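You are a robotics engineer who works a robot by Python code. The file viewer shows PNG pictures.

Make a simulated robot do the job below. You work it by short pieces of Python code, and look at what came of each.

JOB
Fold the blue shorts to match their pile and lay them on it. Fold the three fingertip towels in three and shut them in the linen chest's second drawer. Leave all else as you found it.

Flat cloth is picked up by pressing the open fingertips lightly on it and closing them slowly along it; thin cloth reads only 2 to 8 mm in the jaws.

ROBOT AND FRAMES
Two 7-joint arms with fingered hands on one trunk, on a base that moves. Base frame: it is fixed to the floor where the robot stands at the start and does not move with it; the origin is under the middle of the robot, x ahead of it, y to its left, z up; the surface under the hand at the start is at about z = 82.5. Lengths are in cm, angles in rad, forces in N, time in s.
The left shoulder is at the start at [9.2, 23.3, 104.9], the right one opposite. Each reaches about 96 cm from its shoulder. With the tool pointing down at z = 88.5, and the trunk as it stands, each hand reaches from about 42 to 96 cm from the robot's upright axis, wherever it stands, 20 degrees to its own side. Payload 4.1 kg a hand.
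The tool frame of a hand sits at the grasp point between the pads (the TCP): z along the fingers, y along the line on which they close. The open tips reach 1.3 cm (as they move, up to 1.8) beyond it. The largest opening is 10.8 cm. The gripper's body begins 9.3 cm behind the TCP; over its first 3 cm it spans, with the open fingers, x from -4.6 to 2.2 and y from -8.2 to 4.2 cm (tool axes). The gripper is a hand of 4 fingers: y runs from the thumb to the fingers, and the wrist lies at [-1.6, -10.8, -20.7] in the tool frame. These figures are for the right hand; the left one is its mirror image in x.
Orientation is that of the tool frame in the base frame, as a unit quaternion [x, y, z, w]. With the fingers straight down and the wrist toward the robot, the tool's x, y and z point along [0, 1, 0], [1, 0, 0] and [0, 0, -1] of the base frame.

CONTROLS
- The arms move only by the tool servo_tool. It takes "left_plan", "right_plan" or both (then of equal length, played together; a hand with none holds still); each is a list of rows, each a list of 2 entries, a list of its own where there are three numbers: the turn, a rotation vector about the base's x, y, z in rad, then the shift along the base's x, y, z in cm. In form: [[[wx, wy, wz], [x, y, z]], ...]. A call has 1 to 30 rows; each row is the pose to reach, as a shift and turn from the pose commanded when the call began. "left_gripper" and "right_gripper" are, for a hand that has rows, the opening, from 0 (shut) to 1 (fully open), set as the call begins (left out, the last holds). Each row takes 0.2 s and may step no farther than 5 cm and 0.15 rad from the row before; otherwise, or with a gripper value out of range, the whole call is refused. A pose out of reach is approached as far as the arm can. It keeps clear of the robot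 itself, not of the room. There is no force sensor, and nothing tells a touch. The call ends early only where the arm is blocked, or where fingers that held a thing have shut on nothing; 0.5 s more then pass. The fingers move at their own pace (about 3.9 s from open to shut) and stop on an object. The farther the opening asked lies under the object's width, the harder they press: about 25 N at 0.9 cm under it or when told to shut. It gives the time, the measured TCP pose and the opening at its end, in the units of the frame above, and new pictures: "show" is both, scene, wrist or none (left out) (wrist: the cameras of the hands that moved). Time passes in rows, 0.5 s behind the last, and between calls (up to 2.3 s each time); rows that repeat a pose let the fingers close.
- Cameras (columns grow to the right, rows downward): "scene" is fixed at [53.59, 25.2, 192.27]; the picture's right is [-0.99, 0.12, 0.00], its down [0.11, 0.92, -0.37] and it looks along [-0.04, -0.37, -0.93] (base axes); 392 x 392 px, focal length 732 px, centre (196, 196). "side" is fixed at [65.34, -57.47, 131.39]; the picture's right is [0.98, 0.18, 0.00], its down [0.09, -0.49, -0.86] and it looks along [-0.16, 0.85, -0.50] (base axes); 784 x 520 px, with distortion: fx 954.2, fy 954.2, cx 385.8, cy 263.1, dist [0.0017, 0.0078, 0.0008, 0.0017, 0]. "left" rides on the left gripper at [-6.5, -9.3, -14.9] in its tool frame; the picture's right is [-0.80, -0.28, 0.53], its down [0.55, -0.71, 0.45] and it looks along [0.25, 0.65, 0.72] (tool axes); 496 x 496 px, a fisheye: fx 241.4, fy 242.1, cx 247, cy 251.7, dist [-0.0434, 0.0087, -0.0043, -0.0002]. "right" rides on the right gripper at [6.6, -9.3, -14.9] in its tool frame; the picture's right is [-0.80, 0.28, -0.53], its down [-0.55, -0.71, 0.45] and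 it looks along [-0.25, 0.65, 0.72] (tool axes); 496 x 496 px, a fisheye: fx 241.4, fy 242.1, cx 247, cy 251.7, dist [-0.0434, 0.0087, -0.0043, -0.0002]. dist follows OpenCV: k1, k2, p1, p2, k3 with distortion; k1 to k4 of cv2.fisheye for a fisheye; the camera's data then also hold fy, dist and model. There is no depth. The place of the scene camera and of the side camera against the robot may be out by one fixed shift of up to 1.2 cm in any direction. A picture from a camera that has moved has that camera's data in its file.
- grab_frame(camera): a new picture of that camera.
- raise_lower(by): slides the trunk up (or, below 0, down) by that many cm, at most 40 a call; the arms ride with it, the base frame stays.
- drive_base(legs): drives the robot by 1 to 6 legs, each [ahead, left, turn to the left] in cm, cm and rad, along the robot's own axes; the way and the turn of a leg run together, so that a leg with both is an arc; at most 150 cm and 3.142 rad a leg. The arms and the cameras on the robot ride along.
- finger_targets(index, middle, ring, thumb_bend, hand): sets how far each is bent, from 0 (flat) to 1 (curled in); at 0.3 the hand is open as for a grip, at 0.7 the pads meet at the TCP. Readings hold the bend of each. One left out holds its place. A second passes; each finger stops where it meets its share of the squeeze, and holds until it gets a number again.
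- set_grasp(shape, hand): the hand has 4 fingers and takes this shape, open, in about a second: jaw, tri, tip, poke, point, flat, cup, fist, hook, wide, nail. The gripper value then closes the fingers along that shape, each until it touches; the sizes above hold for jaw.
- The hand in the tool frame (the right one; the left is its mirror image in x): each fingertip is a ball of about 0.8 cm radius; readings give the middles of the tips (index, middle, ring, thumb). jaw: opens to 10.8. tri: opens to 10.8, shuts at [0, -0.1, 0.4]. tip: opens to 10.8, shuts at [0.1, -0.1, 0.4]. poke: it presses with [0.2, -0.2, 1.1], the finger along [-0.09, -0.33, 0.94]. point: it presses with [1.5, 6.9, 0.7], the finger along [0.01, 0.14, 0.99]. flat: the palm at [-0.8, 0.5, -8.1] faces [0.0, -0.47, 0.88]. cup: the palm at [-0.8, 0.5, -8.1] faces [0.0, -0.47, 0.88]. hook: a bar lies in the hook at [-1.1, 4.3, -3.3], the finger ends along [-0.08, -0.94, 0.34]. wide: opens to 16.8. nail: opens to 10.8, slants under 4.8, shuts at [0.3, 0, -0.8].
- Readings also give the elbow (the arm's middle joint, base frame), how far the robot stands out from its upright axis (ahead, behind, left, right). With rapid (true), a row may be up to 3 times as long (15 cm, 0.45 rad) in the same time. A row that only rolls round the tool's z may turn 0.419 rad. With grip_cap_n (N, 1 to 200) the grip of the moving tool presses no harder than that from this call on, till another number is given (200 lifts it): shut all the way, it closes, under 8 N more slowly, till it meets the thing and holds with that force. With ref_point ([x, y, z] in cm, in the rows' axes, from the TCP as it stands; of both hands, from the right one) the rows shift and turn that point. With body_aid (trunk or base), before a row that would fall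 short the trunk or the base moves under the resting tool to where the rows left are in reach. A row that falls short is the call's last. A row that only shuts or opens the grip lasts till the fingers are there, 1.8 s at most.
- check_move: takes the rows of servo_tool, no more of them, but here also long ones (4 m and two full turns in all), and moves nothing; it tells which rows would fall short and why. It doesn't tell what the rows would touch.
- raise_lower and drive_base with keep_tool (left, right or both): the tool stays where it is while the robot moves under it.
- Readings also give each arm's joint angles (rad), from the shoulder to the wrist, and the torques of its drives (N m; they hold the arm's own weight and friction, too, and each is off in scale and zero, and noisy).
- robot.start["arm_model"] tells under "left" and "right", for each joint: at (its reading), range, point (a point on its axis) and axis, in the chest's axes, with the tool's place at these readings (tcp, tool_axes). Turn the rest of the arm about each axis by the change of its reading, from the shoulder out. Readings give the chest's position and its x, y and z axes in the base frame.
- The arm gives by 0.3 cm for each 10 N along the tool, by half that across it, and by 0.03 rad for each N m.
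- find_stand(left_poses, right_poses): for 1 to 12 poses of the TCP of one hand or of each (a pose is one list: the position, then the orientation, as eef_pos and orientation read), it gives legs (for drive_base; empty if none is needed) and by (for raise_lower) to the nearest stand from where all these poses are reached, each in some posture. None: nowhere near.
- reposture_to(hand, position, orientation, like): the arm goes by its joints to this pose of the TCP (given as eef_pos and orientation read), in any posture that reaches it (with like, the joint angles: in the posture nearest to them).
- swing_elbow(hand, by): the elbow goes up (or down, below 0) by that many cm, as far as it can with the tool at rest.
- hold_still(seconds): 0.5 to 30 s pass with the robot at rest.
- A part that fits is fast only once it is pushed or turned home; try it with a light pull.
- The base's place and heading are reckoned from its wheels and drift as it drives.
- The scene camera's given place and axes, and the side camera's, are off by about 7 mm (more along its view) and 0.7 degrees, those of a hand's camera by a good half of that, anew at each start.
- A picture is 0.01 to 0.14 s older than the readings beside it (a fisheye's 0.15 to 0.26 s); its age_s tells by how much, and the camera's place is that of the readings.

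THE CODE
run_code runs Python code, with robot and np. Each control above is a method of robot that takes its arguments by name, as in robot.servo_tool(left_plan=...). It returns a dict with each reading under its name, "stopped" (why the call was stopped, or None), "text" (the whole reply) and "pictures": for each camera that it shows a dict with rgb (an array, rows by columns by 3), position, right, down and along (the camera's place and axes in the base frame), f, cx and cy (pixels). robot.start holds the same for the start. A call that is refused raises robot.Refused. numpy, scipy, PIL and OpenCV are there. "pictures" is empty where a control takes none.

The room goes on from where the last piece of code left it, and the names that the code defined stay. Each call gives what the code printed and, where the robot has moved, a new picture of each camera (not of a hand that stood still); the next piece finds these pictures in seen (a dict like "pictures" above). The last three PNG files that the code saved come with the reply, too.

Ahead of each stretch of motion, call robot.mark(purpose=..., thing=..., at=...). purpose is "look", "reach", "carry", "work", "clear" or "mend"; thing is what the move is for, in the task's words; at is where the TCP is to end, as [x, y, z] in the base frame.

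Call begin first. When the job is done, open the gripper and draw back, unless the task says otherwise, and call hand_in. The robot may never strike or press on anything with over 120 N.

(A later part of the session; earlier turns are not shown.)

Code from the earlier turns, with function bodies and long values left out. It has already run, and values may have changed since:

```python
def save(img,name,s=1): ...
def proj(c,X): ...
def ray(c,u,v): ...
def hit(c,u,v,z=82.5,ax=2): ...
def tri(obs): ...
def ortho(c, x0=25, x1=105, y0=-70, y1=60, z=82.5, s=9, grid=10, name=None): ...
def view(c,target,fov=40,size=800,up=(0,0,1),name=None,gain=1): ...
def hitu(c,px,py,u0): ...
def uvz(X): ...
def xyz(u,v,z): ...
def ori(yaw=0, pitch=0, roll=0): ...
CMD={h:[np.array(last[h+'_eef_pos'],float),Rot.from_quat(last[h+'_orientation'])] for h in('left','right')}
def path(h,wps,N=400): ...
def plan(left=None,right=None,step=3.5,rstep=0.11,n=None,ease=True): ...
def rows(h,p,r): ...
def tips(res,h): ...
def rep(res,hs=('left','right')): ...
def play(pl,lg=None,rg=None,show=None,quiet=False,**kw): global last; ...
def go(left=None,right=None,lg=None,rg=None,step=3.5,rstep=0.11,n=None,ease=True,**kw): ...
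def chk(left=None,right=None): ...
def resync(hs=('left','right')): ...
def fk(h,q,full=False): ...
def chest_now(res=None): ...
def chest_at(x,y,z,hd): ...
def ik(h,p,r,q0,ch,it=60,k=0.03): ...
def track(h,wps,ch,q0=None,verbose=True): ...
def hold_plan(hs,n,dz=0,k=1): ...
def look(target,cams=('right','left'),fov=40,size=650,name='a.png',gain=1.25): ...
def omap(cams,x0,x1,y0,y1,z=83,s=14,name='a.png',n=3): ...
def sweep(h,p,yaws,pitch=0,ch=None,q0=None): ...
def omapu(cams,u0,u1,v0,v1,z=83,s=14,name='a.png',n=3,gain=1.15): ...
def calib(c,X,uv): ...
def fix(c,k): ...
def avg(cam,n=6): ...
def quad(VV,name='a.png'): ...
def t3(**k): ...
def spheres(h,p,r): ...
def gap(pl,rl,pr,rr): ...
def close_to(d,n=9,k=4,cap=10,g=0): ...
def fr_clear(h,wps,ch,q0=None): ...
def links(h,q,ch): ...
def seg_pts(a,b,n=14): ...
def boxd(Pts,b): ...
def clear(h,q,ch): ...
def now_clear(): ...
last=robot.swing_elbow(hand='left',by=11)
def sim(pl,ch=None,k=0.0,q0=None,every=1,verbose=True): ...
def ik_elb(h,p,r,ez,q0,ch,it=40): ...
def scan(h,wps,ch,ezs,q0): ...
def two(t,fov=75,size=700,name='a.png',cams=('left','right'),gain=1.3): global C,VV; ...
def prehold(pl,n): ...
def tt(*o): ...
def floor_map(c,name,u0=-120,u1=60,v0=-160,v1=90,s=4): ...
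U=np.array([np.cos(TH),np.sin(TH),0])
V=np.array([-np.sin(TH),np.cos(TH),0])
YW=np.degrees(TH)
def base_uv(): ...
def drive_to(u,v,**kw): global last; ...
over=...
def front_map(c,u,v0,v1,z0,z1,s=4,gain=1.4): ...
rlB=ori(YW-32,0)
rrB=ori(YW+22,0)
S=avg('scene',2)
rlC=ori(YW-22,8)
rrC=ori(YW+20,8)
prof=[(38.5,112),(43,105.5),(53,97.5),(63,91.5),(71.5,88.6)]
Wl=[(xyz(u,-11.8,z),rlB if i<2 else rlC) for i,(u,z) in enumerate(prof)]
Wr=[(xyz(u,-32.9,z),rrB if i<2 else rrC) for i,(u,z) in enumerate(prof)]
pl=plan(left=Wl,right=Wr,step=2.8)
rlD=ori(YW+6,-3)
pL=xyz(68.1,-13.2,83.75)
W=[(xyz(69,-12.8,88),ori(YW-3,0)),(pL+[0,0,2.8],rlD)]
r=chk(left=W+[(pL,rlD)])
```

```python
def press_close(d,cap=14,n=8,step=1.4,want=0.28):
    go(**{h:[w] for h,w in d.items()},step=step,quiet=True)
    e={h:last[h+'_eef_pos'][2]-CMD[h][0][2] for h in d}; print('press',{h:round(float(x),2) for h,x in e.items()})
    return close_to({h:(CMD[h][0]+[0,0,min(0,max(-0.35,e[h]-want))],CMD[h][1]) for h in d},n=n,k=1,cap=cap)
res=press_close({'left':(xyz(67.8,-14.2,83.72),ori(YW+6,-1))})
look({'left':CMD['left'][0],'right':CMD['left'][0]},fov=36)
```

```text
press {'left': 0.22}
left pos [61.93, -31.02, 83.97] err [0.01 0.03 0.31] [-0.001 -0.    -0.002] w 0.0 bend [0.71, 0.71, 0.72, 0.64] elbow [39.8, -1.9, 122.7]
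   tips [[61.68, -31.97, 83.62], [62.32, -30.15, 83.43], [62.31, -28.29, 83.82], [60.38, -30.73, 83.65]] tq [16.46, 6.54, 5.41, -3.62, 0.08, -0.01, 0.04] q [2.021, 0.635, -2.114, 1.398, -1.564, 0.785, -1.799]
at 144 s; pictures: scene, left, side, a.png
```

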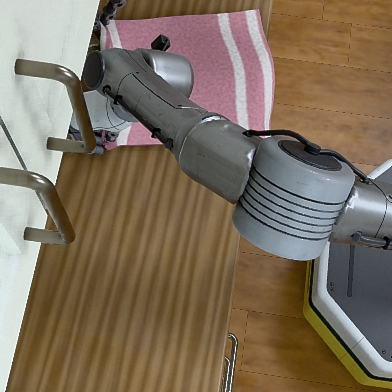

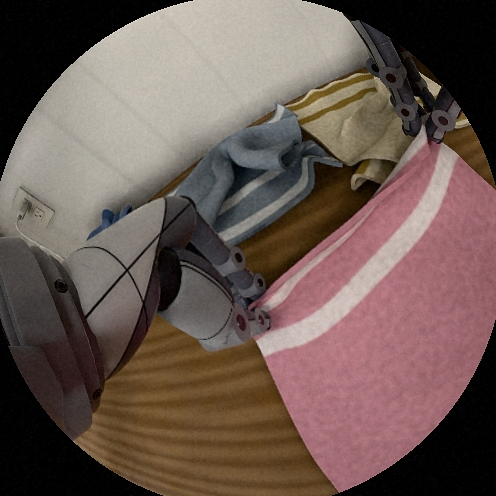

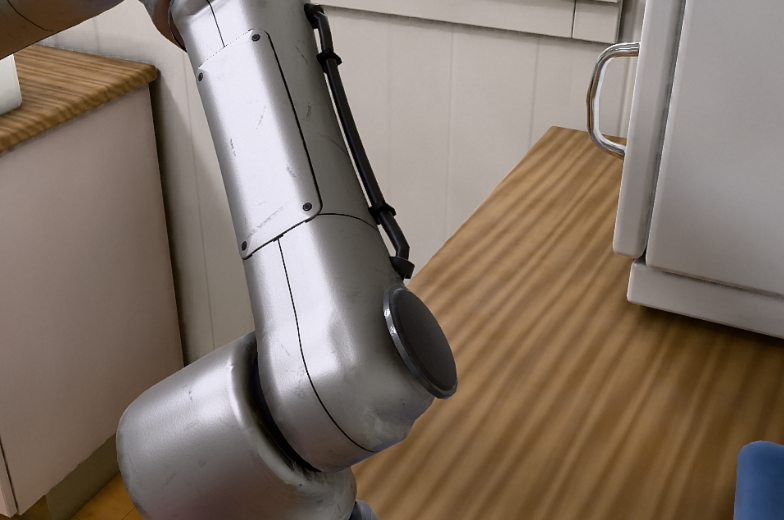

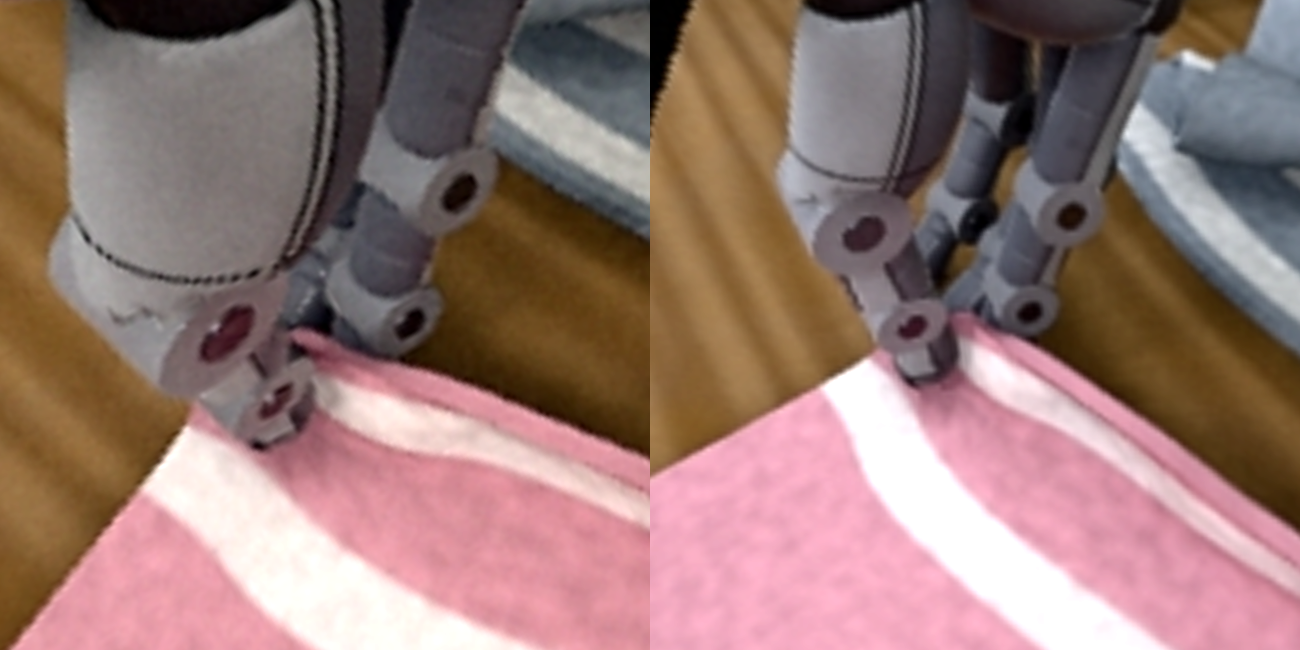

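```python
robot.mark(purpose='work',thing='pink fingertip towel',at=xyz(74.2,-13.3,88.4).round(1).tolist())
rlC=ori(YW-6,8); rrC=ori(YW+14,8)
res=go(left=[(xyz(70.5,-13.8,87),ori(YW,3)),(xyz(74.3,-13.4,88.4),rlC)],right=[(xyz(72.3,-33.0,88.4),rrC),(xyz(74.3,-33.0,88.4),rrC)],step=1.6)
omapu(['left','right','scene'],38,80,-44,-6,z=82.8,s=14)
```

```text
left pos [68.49, -31.8, 88.33] err [ 0.08  0.14 -0.07] [-0.003  0.002  0.004] w 0.0 bend [0.71, 0.71, 0.72, 0.65] elbow [40.4, 0.5, 121.9]
   tips [[68.15, -32.74, 87.96], [69.14, -31.15, 87.8], [69.43, -29.21, 88.16], [67.2, -31.32, 87.87]] tq [21.68, 8.7, 7.27, -4.53, -0.11, -0.2, 0.09] q [1.983, 0.696, -2.054, 1.283, -1.609, 0.632, -2.073]
right pos [63.46, -50.86, 88.42] err [0.05 0.02 0.02] [-0.002  0.001  0.004] w 0.0 bend [0.7, 0.71, 0.72, 0.69] elbow [21.4, -65.3, 120.0]
   tips [[63.68, -49.99, 88.07], [64.01, -51.86, 88.02], [63.46, -53.68, 88.46], [62.18, -50.85, 87.83]] tq [25.08, 8.29, 6.78, -3.3, 0.25, -0.56, 0.14] q [1.894, 0.871, -1.988, 1.318, -1.506, 0.538, -2.443]
at 146 s; pictures: scene, right, left, side, a.png
```

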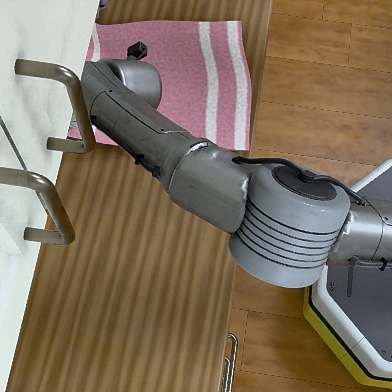

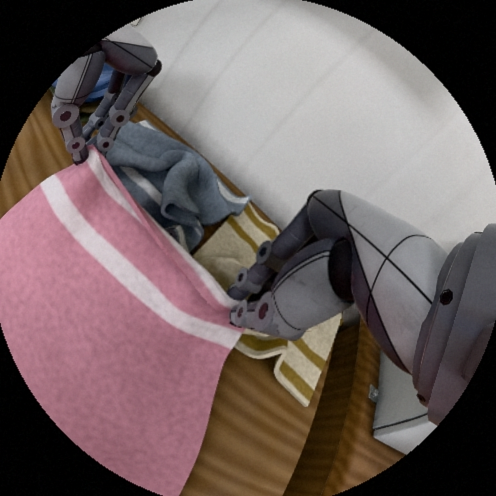

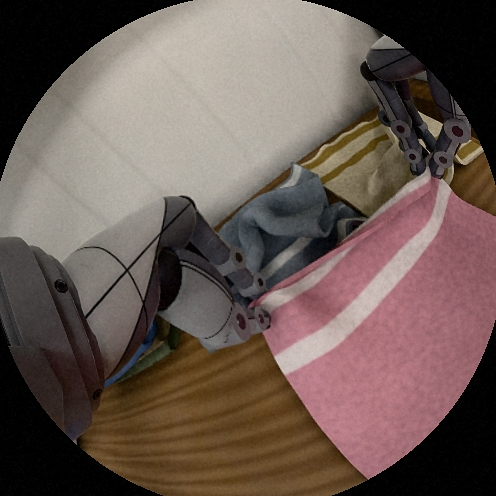

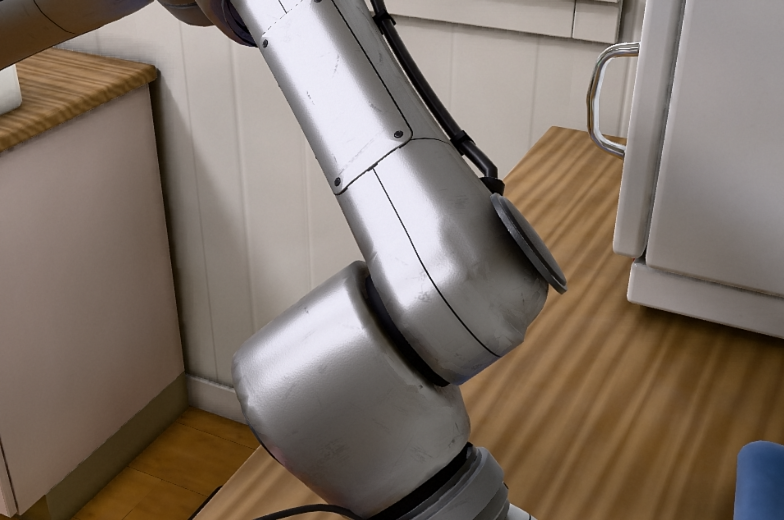

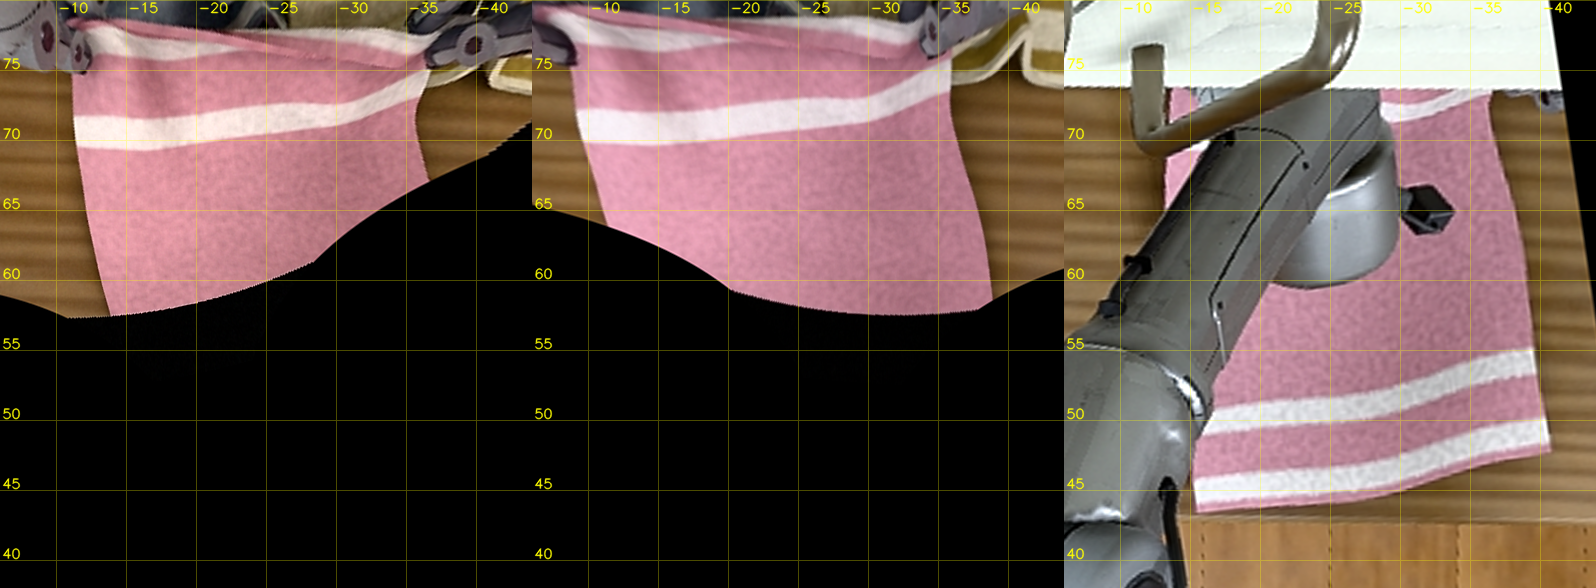

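```python
def PL(s,z): return xyz(43.9+0.99*s,-18.2+0.14*s,z)
def PR(s,z): return xyz(47.25+0.98*s,-37.75+0.19*s,z)
def oL(p): return ori(YW+0,p)
def oR(p): return ori(YW+18,p)
prof=[(25.5,90.3,10),(21.5,91.2,15),(17.3,89.2,24),(14.7,85.6,30)]
Wl=[(PL(s+(0.8 if i==0 else 0),z),oL(p)) for i,(s,z,p) in enumerate(prof)]; Wr=[(PR(s,z),oR(p)) for s,z,p in prof]
print([round(gap(*a,*b),1) for a,b in zip(Wl,Wr)],[np.linalg.norm(a[0]-b[0]).round(1) for a,b in zip(Wl,Wr)])
r=chk(left=Wl,right=Wr)
if 'short' not in r['text']:
    robot.mark(purpose='work',thing='pink fingertip towel',at=Wl[-1][0].round(1).tolist())
    res=go(left=Wl,right=Wr,step=1.9)
    omapu(['left','right','scene'],38,76,-44,-8,z=82.9,s=14)
    two(xyz(61,-26,84),fov=70,name='b.png')
```

```text
[np.float64(4.0), np.float64(4.5), np.float64(5.3), np.float64(5.7)] [np.float64(18.5), np.float64(18.7), np.float64(19.0), np.float64(19.1)]
every row is in reach
left fingertips at the last pose, as now bent (base frame): [[52.4, -31.4, 85.2], [53.3, -29.7, 85.2], [53.2, -27.8, 85.5], [51.4, -30.1, 84.6]]
right fingertips at the last pose, as now bent (base frame): [[51.1, -48.6, 85.4], [51.5, -50.5, 85.4], [50.9, -52.3, 85.6], [49.8, -49.6, 84.6]]
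left pos [52.48, -30.4, 85.55] err [ 0.09  0.14 -0.05] [0.    0.003 0.001] w 0.0 bend [0.7, 0.7, 0.72, 0.66] elbow [37.2, -5.7, 126.3]
   tips [[52.47, -31.44, 85.33], [53.22, -29.73, 85.2], [53.21, -27.74, 85.39], [51.42, -30.18, 84.63]] tq [15.84, 8.48, 5.23, -2.45, -0.63, 0.48, 0.06] q [2.143, 0.553, -2.086, 2.079, -2.489, 1.281, -0.77]
right pos [50.77, -49.48, 85.61] err [0.09 0.07 0.01] [0.    0.001 0.003] w 0.0 bend [0.7, 0.7, 0.72, 0.7] elbow [13.1, -74.3, 116.2]
   tips [[51.27, -48.56, 85.33], [51.5, -50.43, 85.44], [50.95, -52.29, 85.65], [49.81, -49.54, 84.58]] tq [18.77, 5.44, 8.38, -0.15, -0.74, 0.15, 0.18] q [1.707, 1.18, -1.737, 2.135, -2.796, 0.831, -1.41]
at 150 s; pictures: scene, right, left, side, a.png, b.png
```

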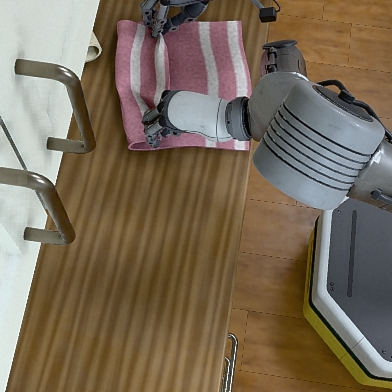

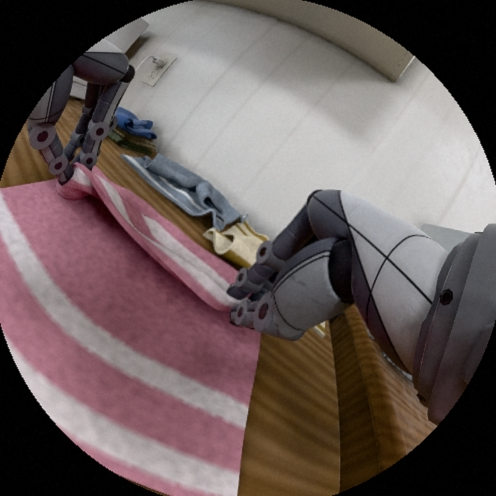

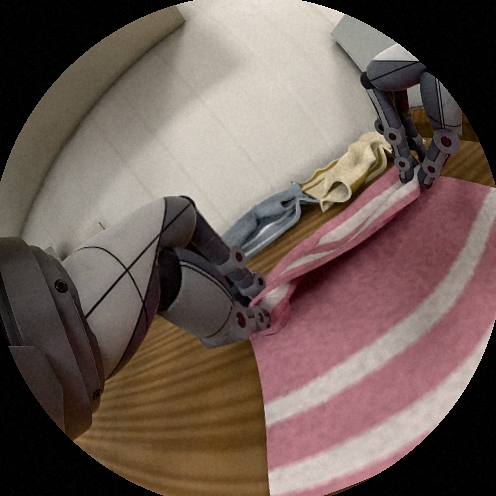

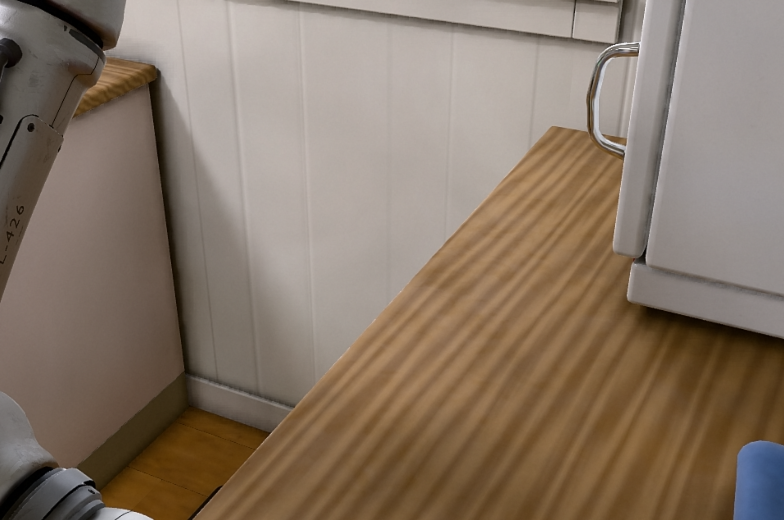

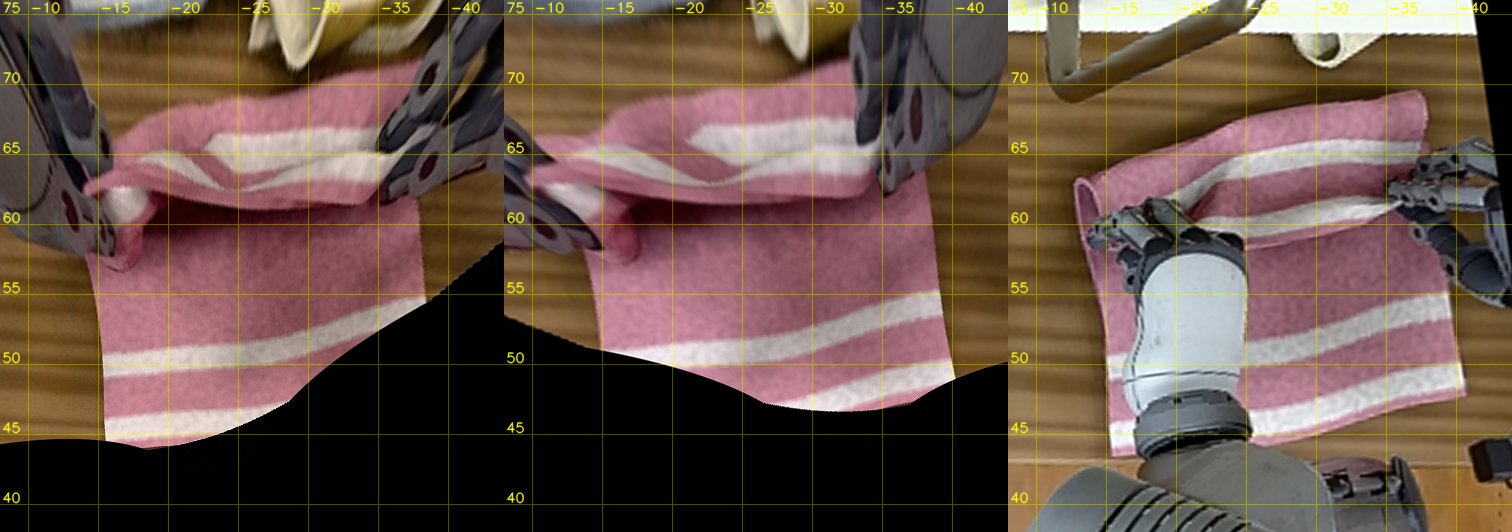

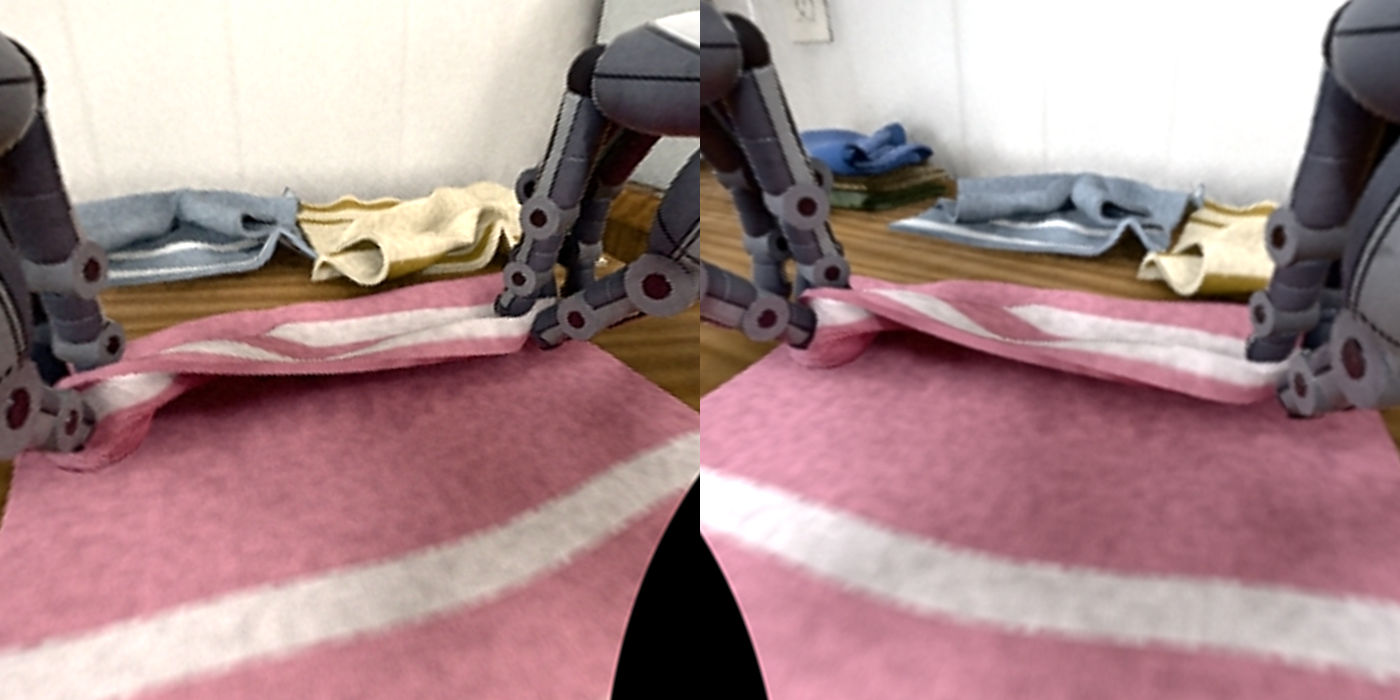

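```python
robot.mark(purpose='mend',thing='pink fingertip towel',at=PL(17.3,85.6).round(1).tolist())
Wl=[(PL(17.5,88.8)-0.4*V,oL(28)),(PL(21,89.6)-0.9*V,oL(26)),(PL(19,88.2)-0.4*V,oL(28)),(PL(17.3,85.7),oL(30))]
res=go(left=Wl,step=1.7)
omapu(['left','right','scene'],38,76,-44,-8,z=82.9,s=14)
```

```text
left pos [55.08, -30.77, 85.69] err [ 0.11  0.07 -0.01] [ 0.001  0.005 -0.002] w 0.0 bend [0.7, 0.7, 0.72, 0.66] elbow [37.6, -4.9, 126.0]
   tips [[55.07, -31.81, 85.47], [55.82, -30.1, 85.34], [55.82, -28.11, 85.53], [54.02, -30.55, 84.78]] tq [17.12, 7.27, 6.17, -3.26, -0.75, 0.42, 0.08] q [2.129, 0.572, -2.098, 2.009, -2.501, 1.211, -0.817]
at 152 s; pictures: scene, left, side, a.png
```

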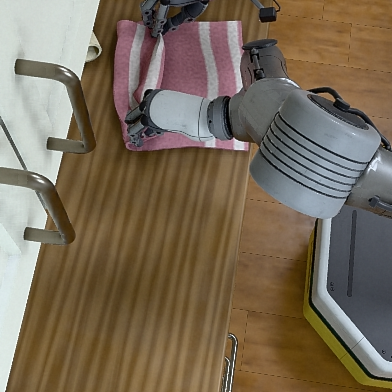

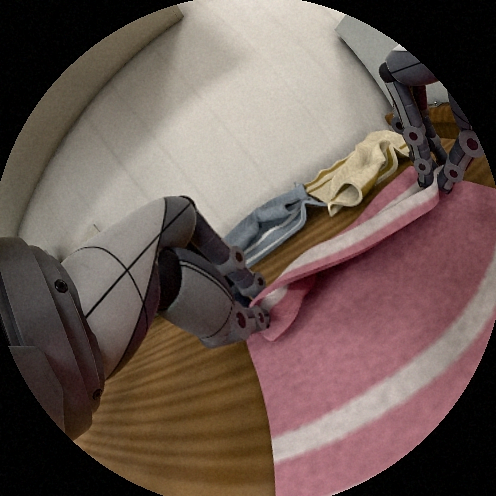

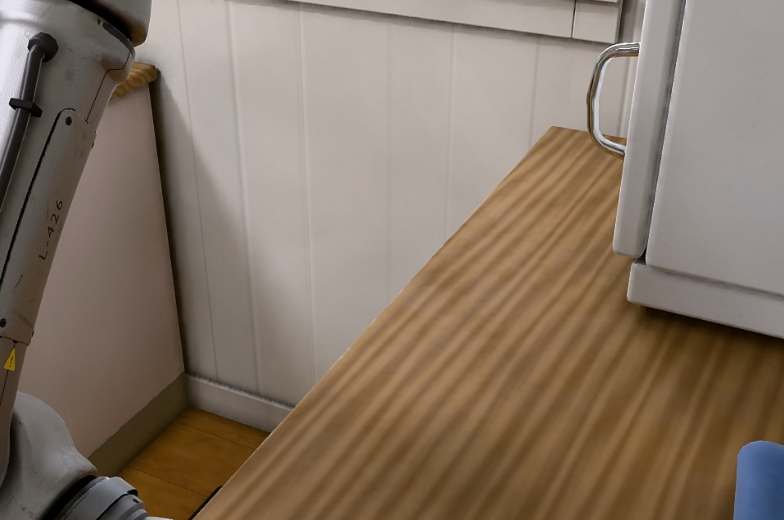

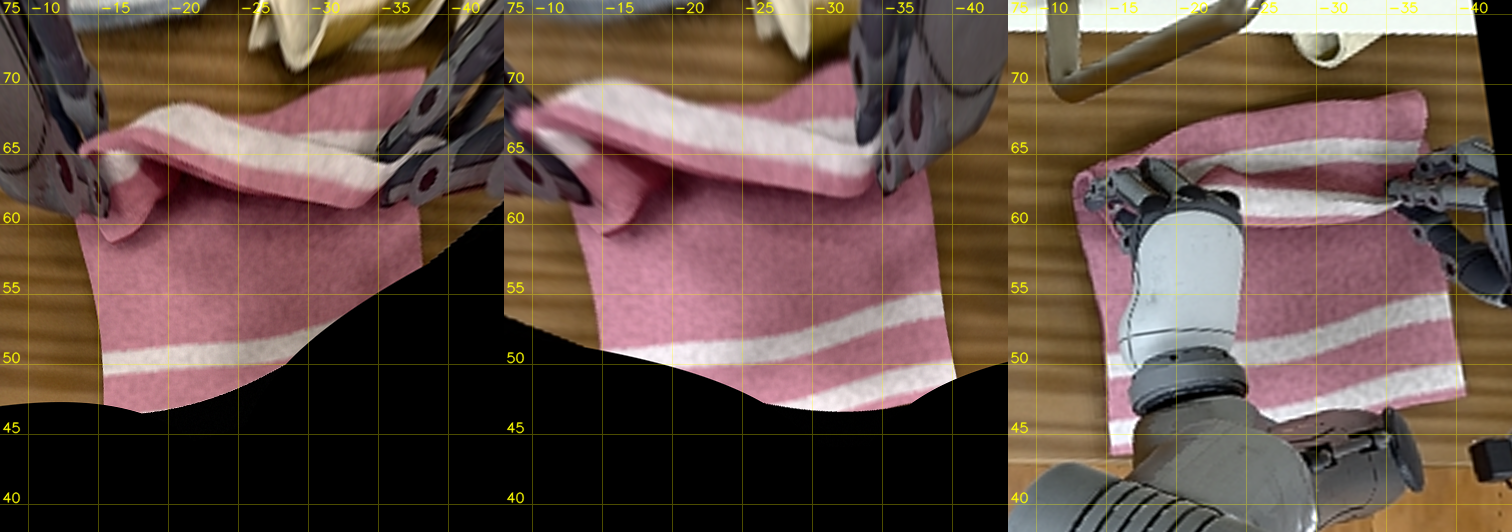

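```python
robot.mark(purpose='clear',thing='pink fingertip towel',at=PL(5,90).round(1).tolist())
pl=plan(left=[(PL(15.3,85.5),oL(15)),(PL(11,85.1),oL(2)),(PL(7.5,85.3),oL(0)),(PL(4,90),ori(YW-8,2))],
        right=[(PR(13.2,85.5),oR(15)),(PR(10,85.1),oR(2)),(PR(7.5,85.3),oR(0)),(PR(4,90),ori(YW+20,2))],step=1.3)
res=play(prehold(pl,2),lg=0.37,rg=0.37,grip_cap_n=12)
omapu(['left','right','scene'],38,76,-44,-8,z=82.9,s=14)
two(xyz(61,-26,84),fov=60,name='b.png')
```

```text
left pos [41.89, -29.17, 89.87] err [ 0.12  0.11 -0.13] [ 0.003  0.001 -0.001] w 3.95 bend [0.55, 0.55, 0.55, 0.56] elbow [32.5, 1.0, 133.2]
   tips [[44.18, -31.03, 89.47], [44.84, -29.4, 89.58], [45.49, -27.72, 89.84], [39.34, -27.84, 89.43]] tq [14.17, 5.68, 6.14, -3.87, -0.15, 0.0, 0.08] q [2.344, 0.747, -2.065, 2.07, -1.798, 0.82, -1.381]
right pos [40.16, -48.83, 90.05] err [0.14 0.   0.05] [-0.     0.002 -0.004] w 3.88 bend [0.55, 0.55, 0.55, 0.55] elbow [7.9, -71.1, 127.4]
   tips [[42.78, -47.69, 89.63], [43.0, -49.5, 89.59], [43.21, -51.49, 90.19], [37.38, -49.36, 89.58]] tq [16.21, 0.04, 6.89, -2.43, 0.35, -0.56, 0.15] q [2.199, 1.232, -2.143, 2.073, -1.747, 0.63, -2.103]
at 157 s; pictures: scene, right, left, side, a.png, b.png
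```

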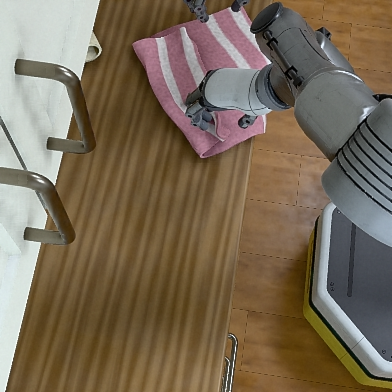

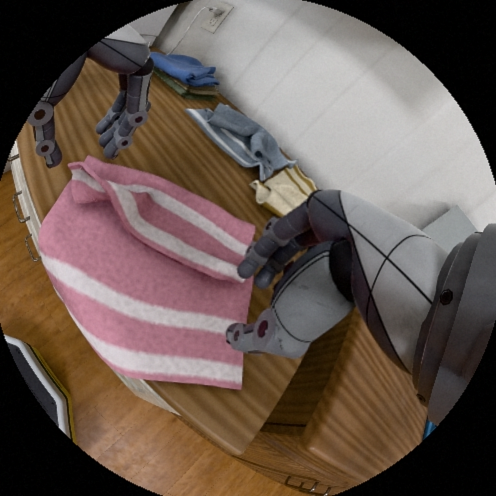

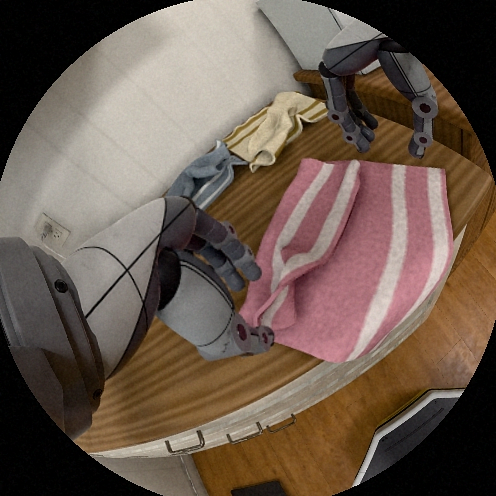

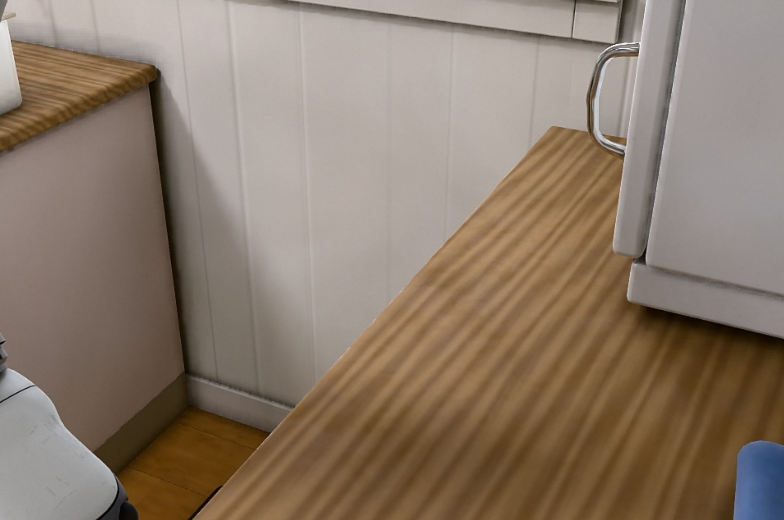

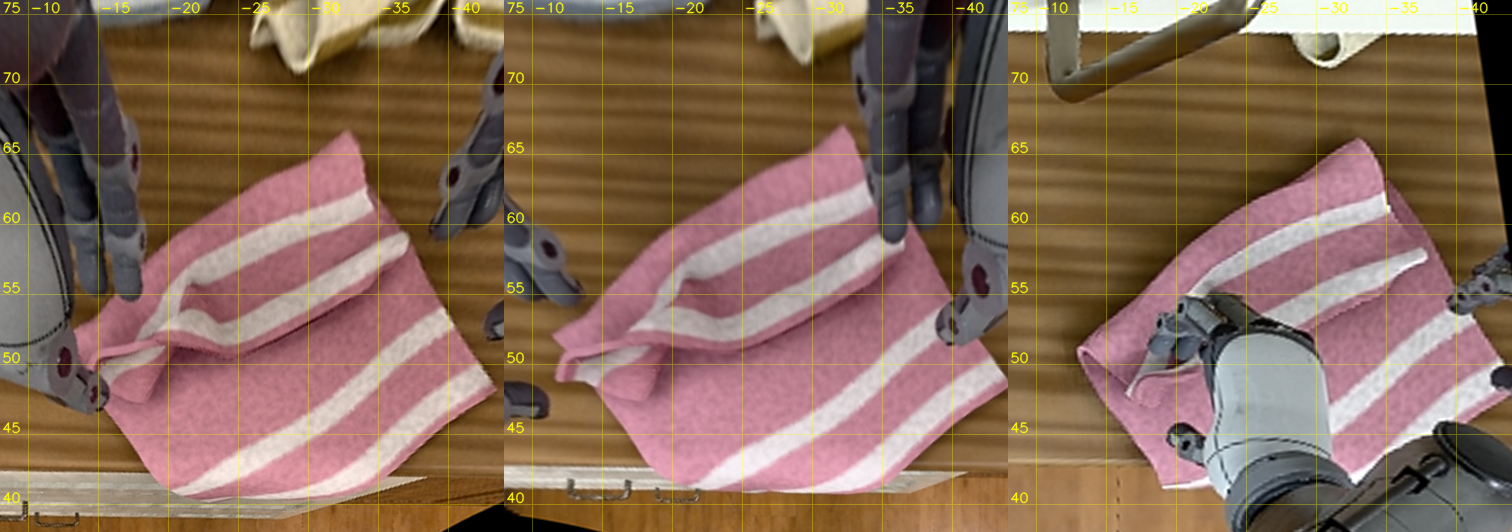

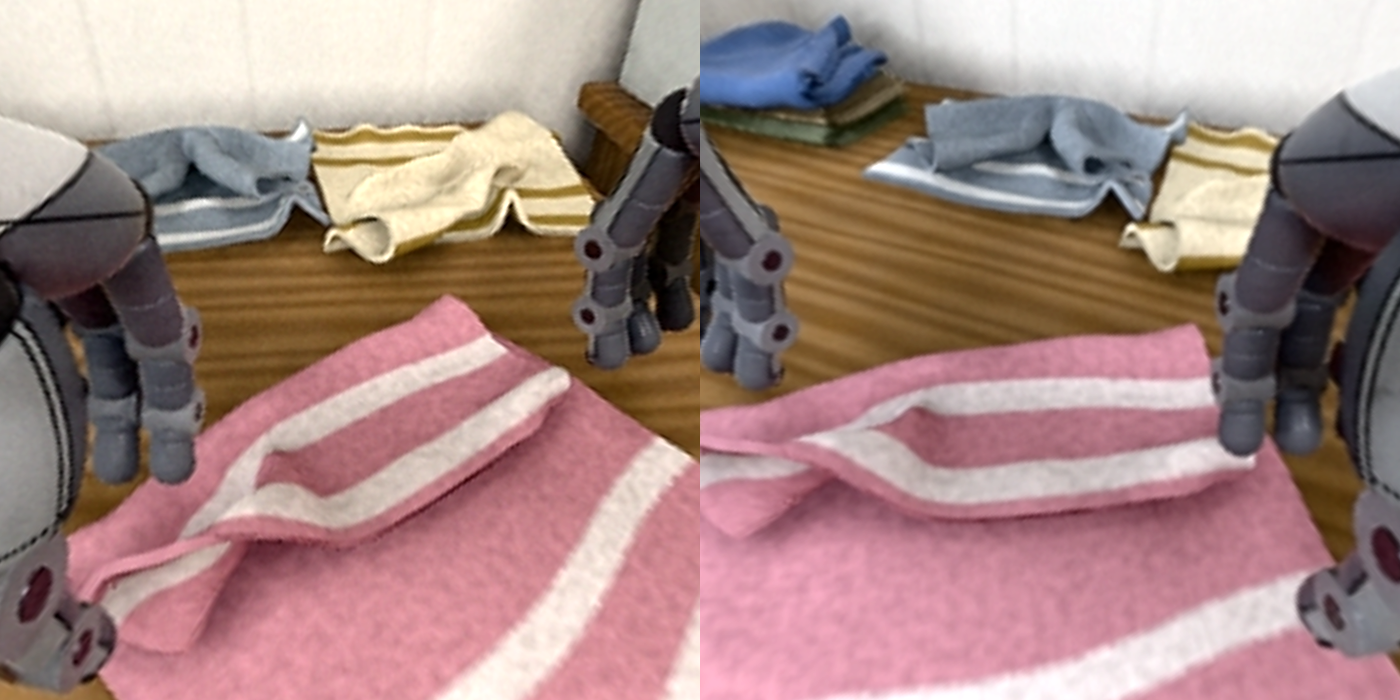

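```python
C={k:avg(k,5) for k in('left','right','scene')}
t=xyz(50,-17,84)
VV={'left':view(C['left'],t,40,650,gain=1.2),'right':view(C['right'],t,32,650,gain=1.2),'scene':view(C['scene'],t,8,650,up=U,gain=1.2)}
VV['r2']=view(C['right'],xyz(41,-25,81),50,650,gain=1.2)
quad(VV)
```

```text
at 157 s; pictures: a.png
```

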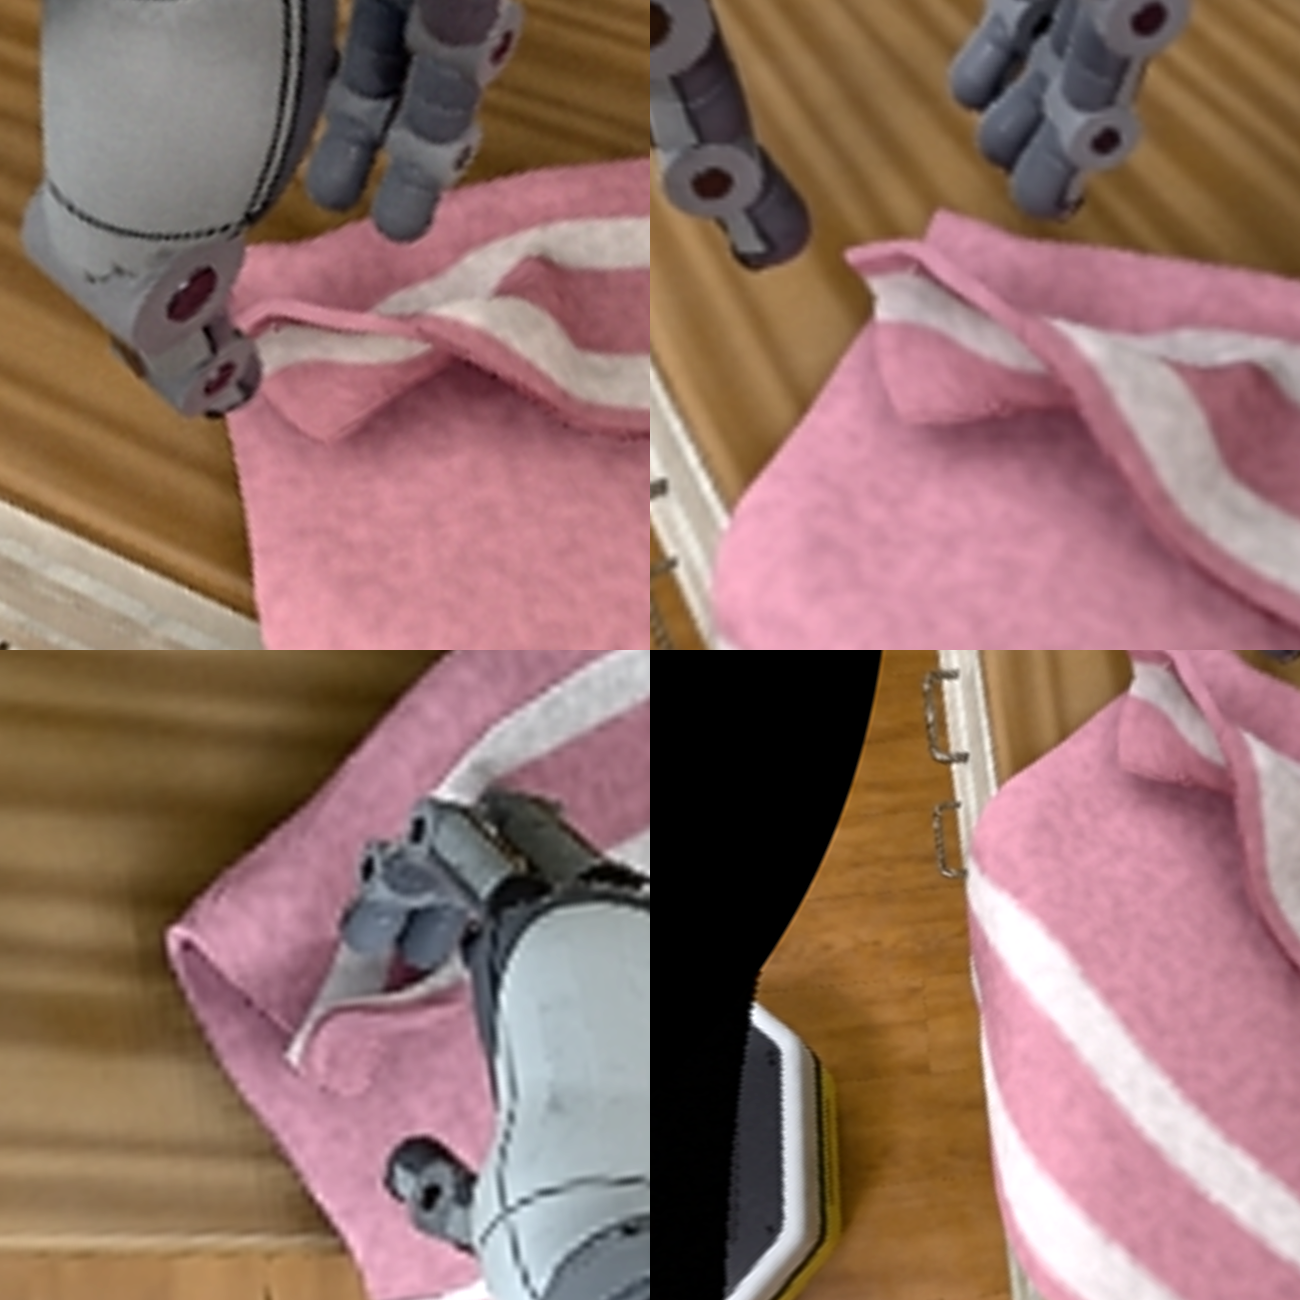

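```python
print('corner tip',t3(right=(848-650,255),scene=(288,1055-650)))
print('edge top',t3(left=(290,302),right=(905-650,243),scene=(345,1003-650)))
print('nose',t3(left=(322,441),right=(905-650,420),scene=(350,1092-650)))
print('edge further',t3(left=(430,322),right=(1040-650,325)))
print('F1 left',t3(right=(940-650,210),scene=(170,935-650)))
t=xyz(58,-36,84)
VV={'left':view(C['left'],t,26,650,gain=1.2),'right':view(C['right'],t,40,650,gain=1.2),'scene':view(C['scene'],t,8,650,up=U,gain=1.2)}
VV['s2']=view(C['scene'],xyz(52,-27,83),20,650,up=U,gain=1.2)
quad(VV)
```

```text
corner tip (array([ 47.7, -15. ,  85.9]), array([0.11, 0.11]))
edge top (array([ 48.9, -16.3,  86.5]), array([0.31, 0.37, 0.31]))
nose (array([ 47.1, -18.2,  83.2]), array([0.03, 0.19, 0.16]))
edge further (array([ 49.8, -20. ,  86.5]), array([0.19, 0.19]))
F1 left (array([ 51.2, -12.6,  84. ]), array([0.24, 0.24]))
at 157 s; pictures: a.png
```

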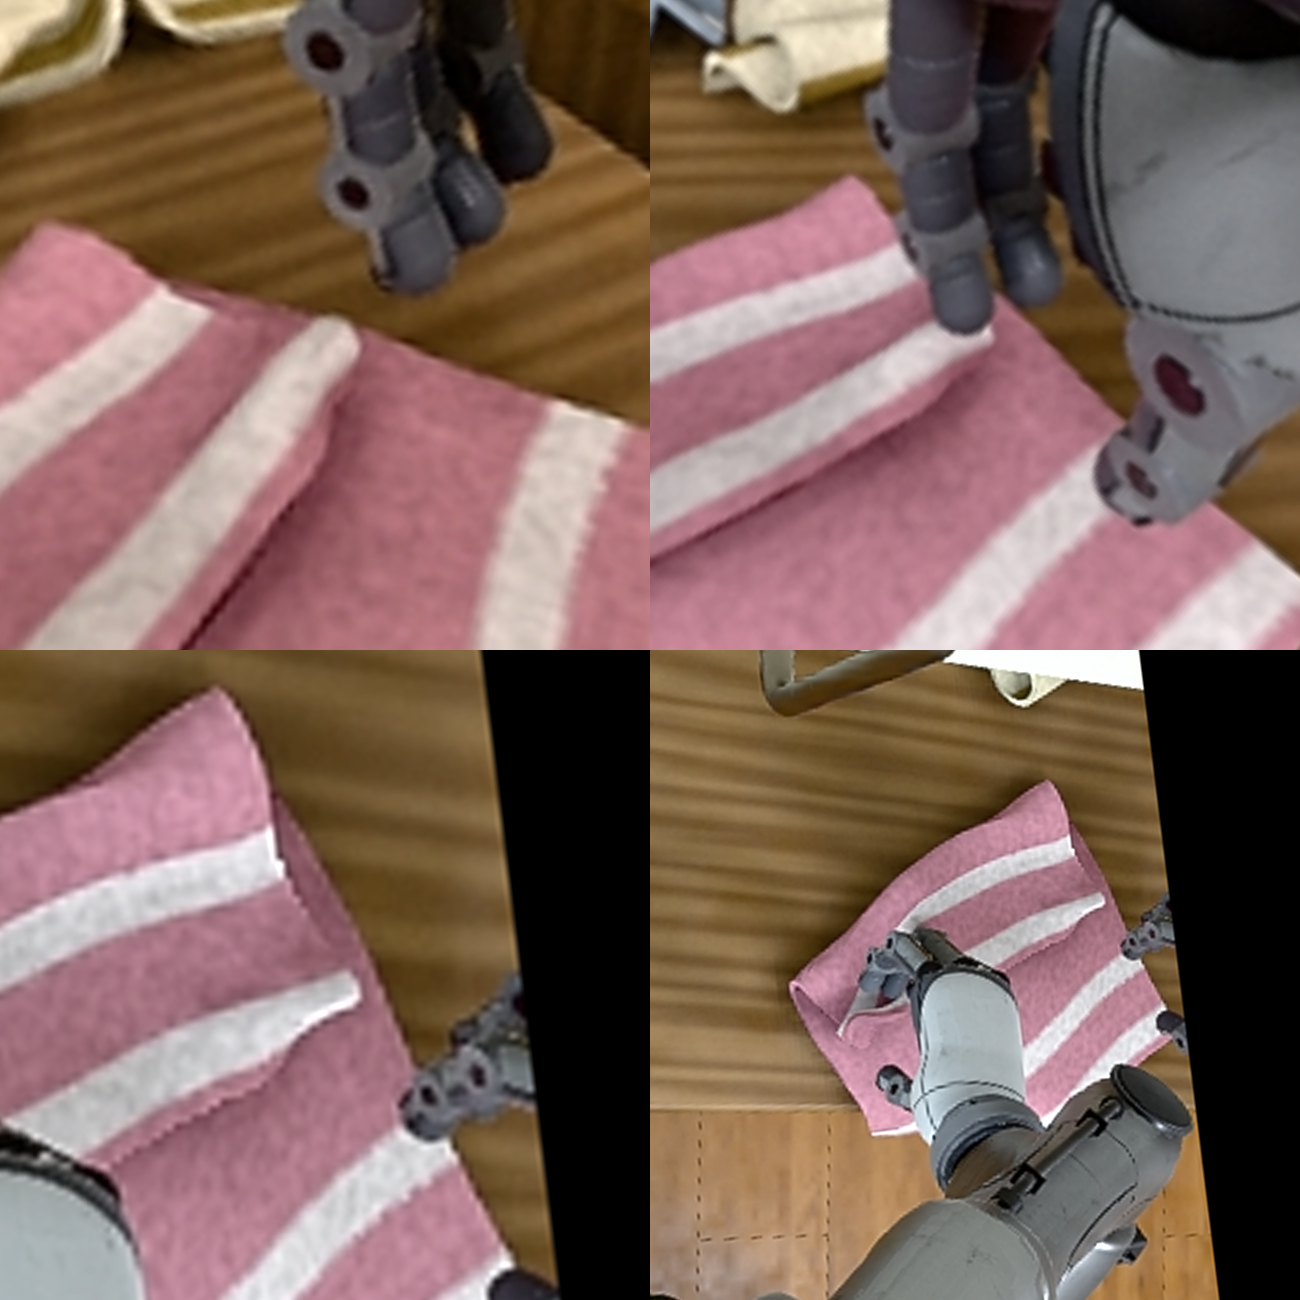

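```python
a2=xyz(np.cos(np.radians(32)),np.sin(np.radians(32)),0)
rlE=ori(YW+32,-3); rrE=ori(YW+32,0)
pL=xyz(51.8,-16.8,83.95); pR=xyz(61.3,-31.6,84.0)
Wl=[(xyz(51.3,-16.6,90),ori(YW+15,0)),(pL+[0,0,4.2]+0.4*a2,rlE)]; Wr=[(xyz(57,-34,90.5),ori(YW+27,0)),(pR+[0,0,4],rrE)]
print(gap(pL,rlE,pR,rrE),gap(pL-4*a2,rlE,pR,rrE))
r=chk(left=Wl+[(pL,rlE),(pL-4*a2,rlE),(xyz(60.5,-17.3,84),ori(YW+4,-3))],right=Wr+[(pR,rrE),(pR,rrE),(xyz(66.2,-34.6,84),ori(YW+4,0))])
if 'short' not in r['text']:
    robot.mark(purpose='mend',thing='pink fingertip towel',at=pL.round(1).tolist())
    res=go(left=Wl,right=Wr,lg=0.03,n=8,grip_cap_n=12); over(z=83.3)
```

```text
-0.7570636873266956 0.37749844488811135
every row is in reach
left fingertips at the last pose, as now bent (base frame): [[56.7, -33.4, 83.4], [57.1, -31.6, 83.4], [57.4, -29.9, 83.7], [51.3, -31.3, 83.8]]
right fingertips at the last pose, as now bent (base frame): [[58.1, -49.9, 83.5], [57.8, -51.7, 83.5], [57.5, -53.6, 84.0], [52.5, -50.0, 83.7]]
left pos [46.31, -29.24, 88.1] err [ 0.14  0.12 -0.05] [-0.003 -0.001  0.001] w 0.35 bend [0.7, 0.69, 0.69, 0.72] elbow [33.9, -4.9, 130.9]
   tips [[47.3, -29.8, 87.66], [46.78, -28.02, 87.66], [46.42, -26.35, 87.99], [45.67, -29.52, 87.98]] tq [16.55, 8.38, 6.24, -3.88, -0.24, 0.19, 0.0] q [2.285, 0.586, -2.114, 1.789, -1.461, 1.098, -1.093]
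right pos [51.33, -46.18, 88.01] err [0.14 0.03 0.01] [ 0.003 -0.002  0.001] w 3.88 bend [0.55, 0.55, 0.55, 0.55] elbow [16.5, -68.8, 122.4]
   tips [[53.63, -44.51, 87.51], [54.24, -46.23, 87.47], [54.88, -48.13, 88.06], [48.71, -47.29, 87.62]] tq [21.78, 5.27, 7.37, -2.5, 0.69, -0.87, 0.18] q [1.96, 1.03, -2.011, 1.665, -1.344, 0.534, -2.738]
at 159 s; pictures: scene, right, left, side, a.png
```

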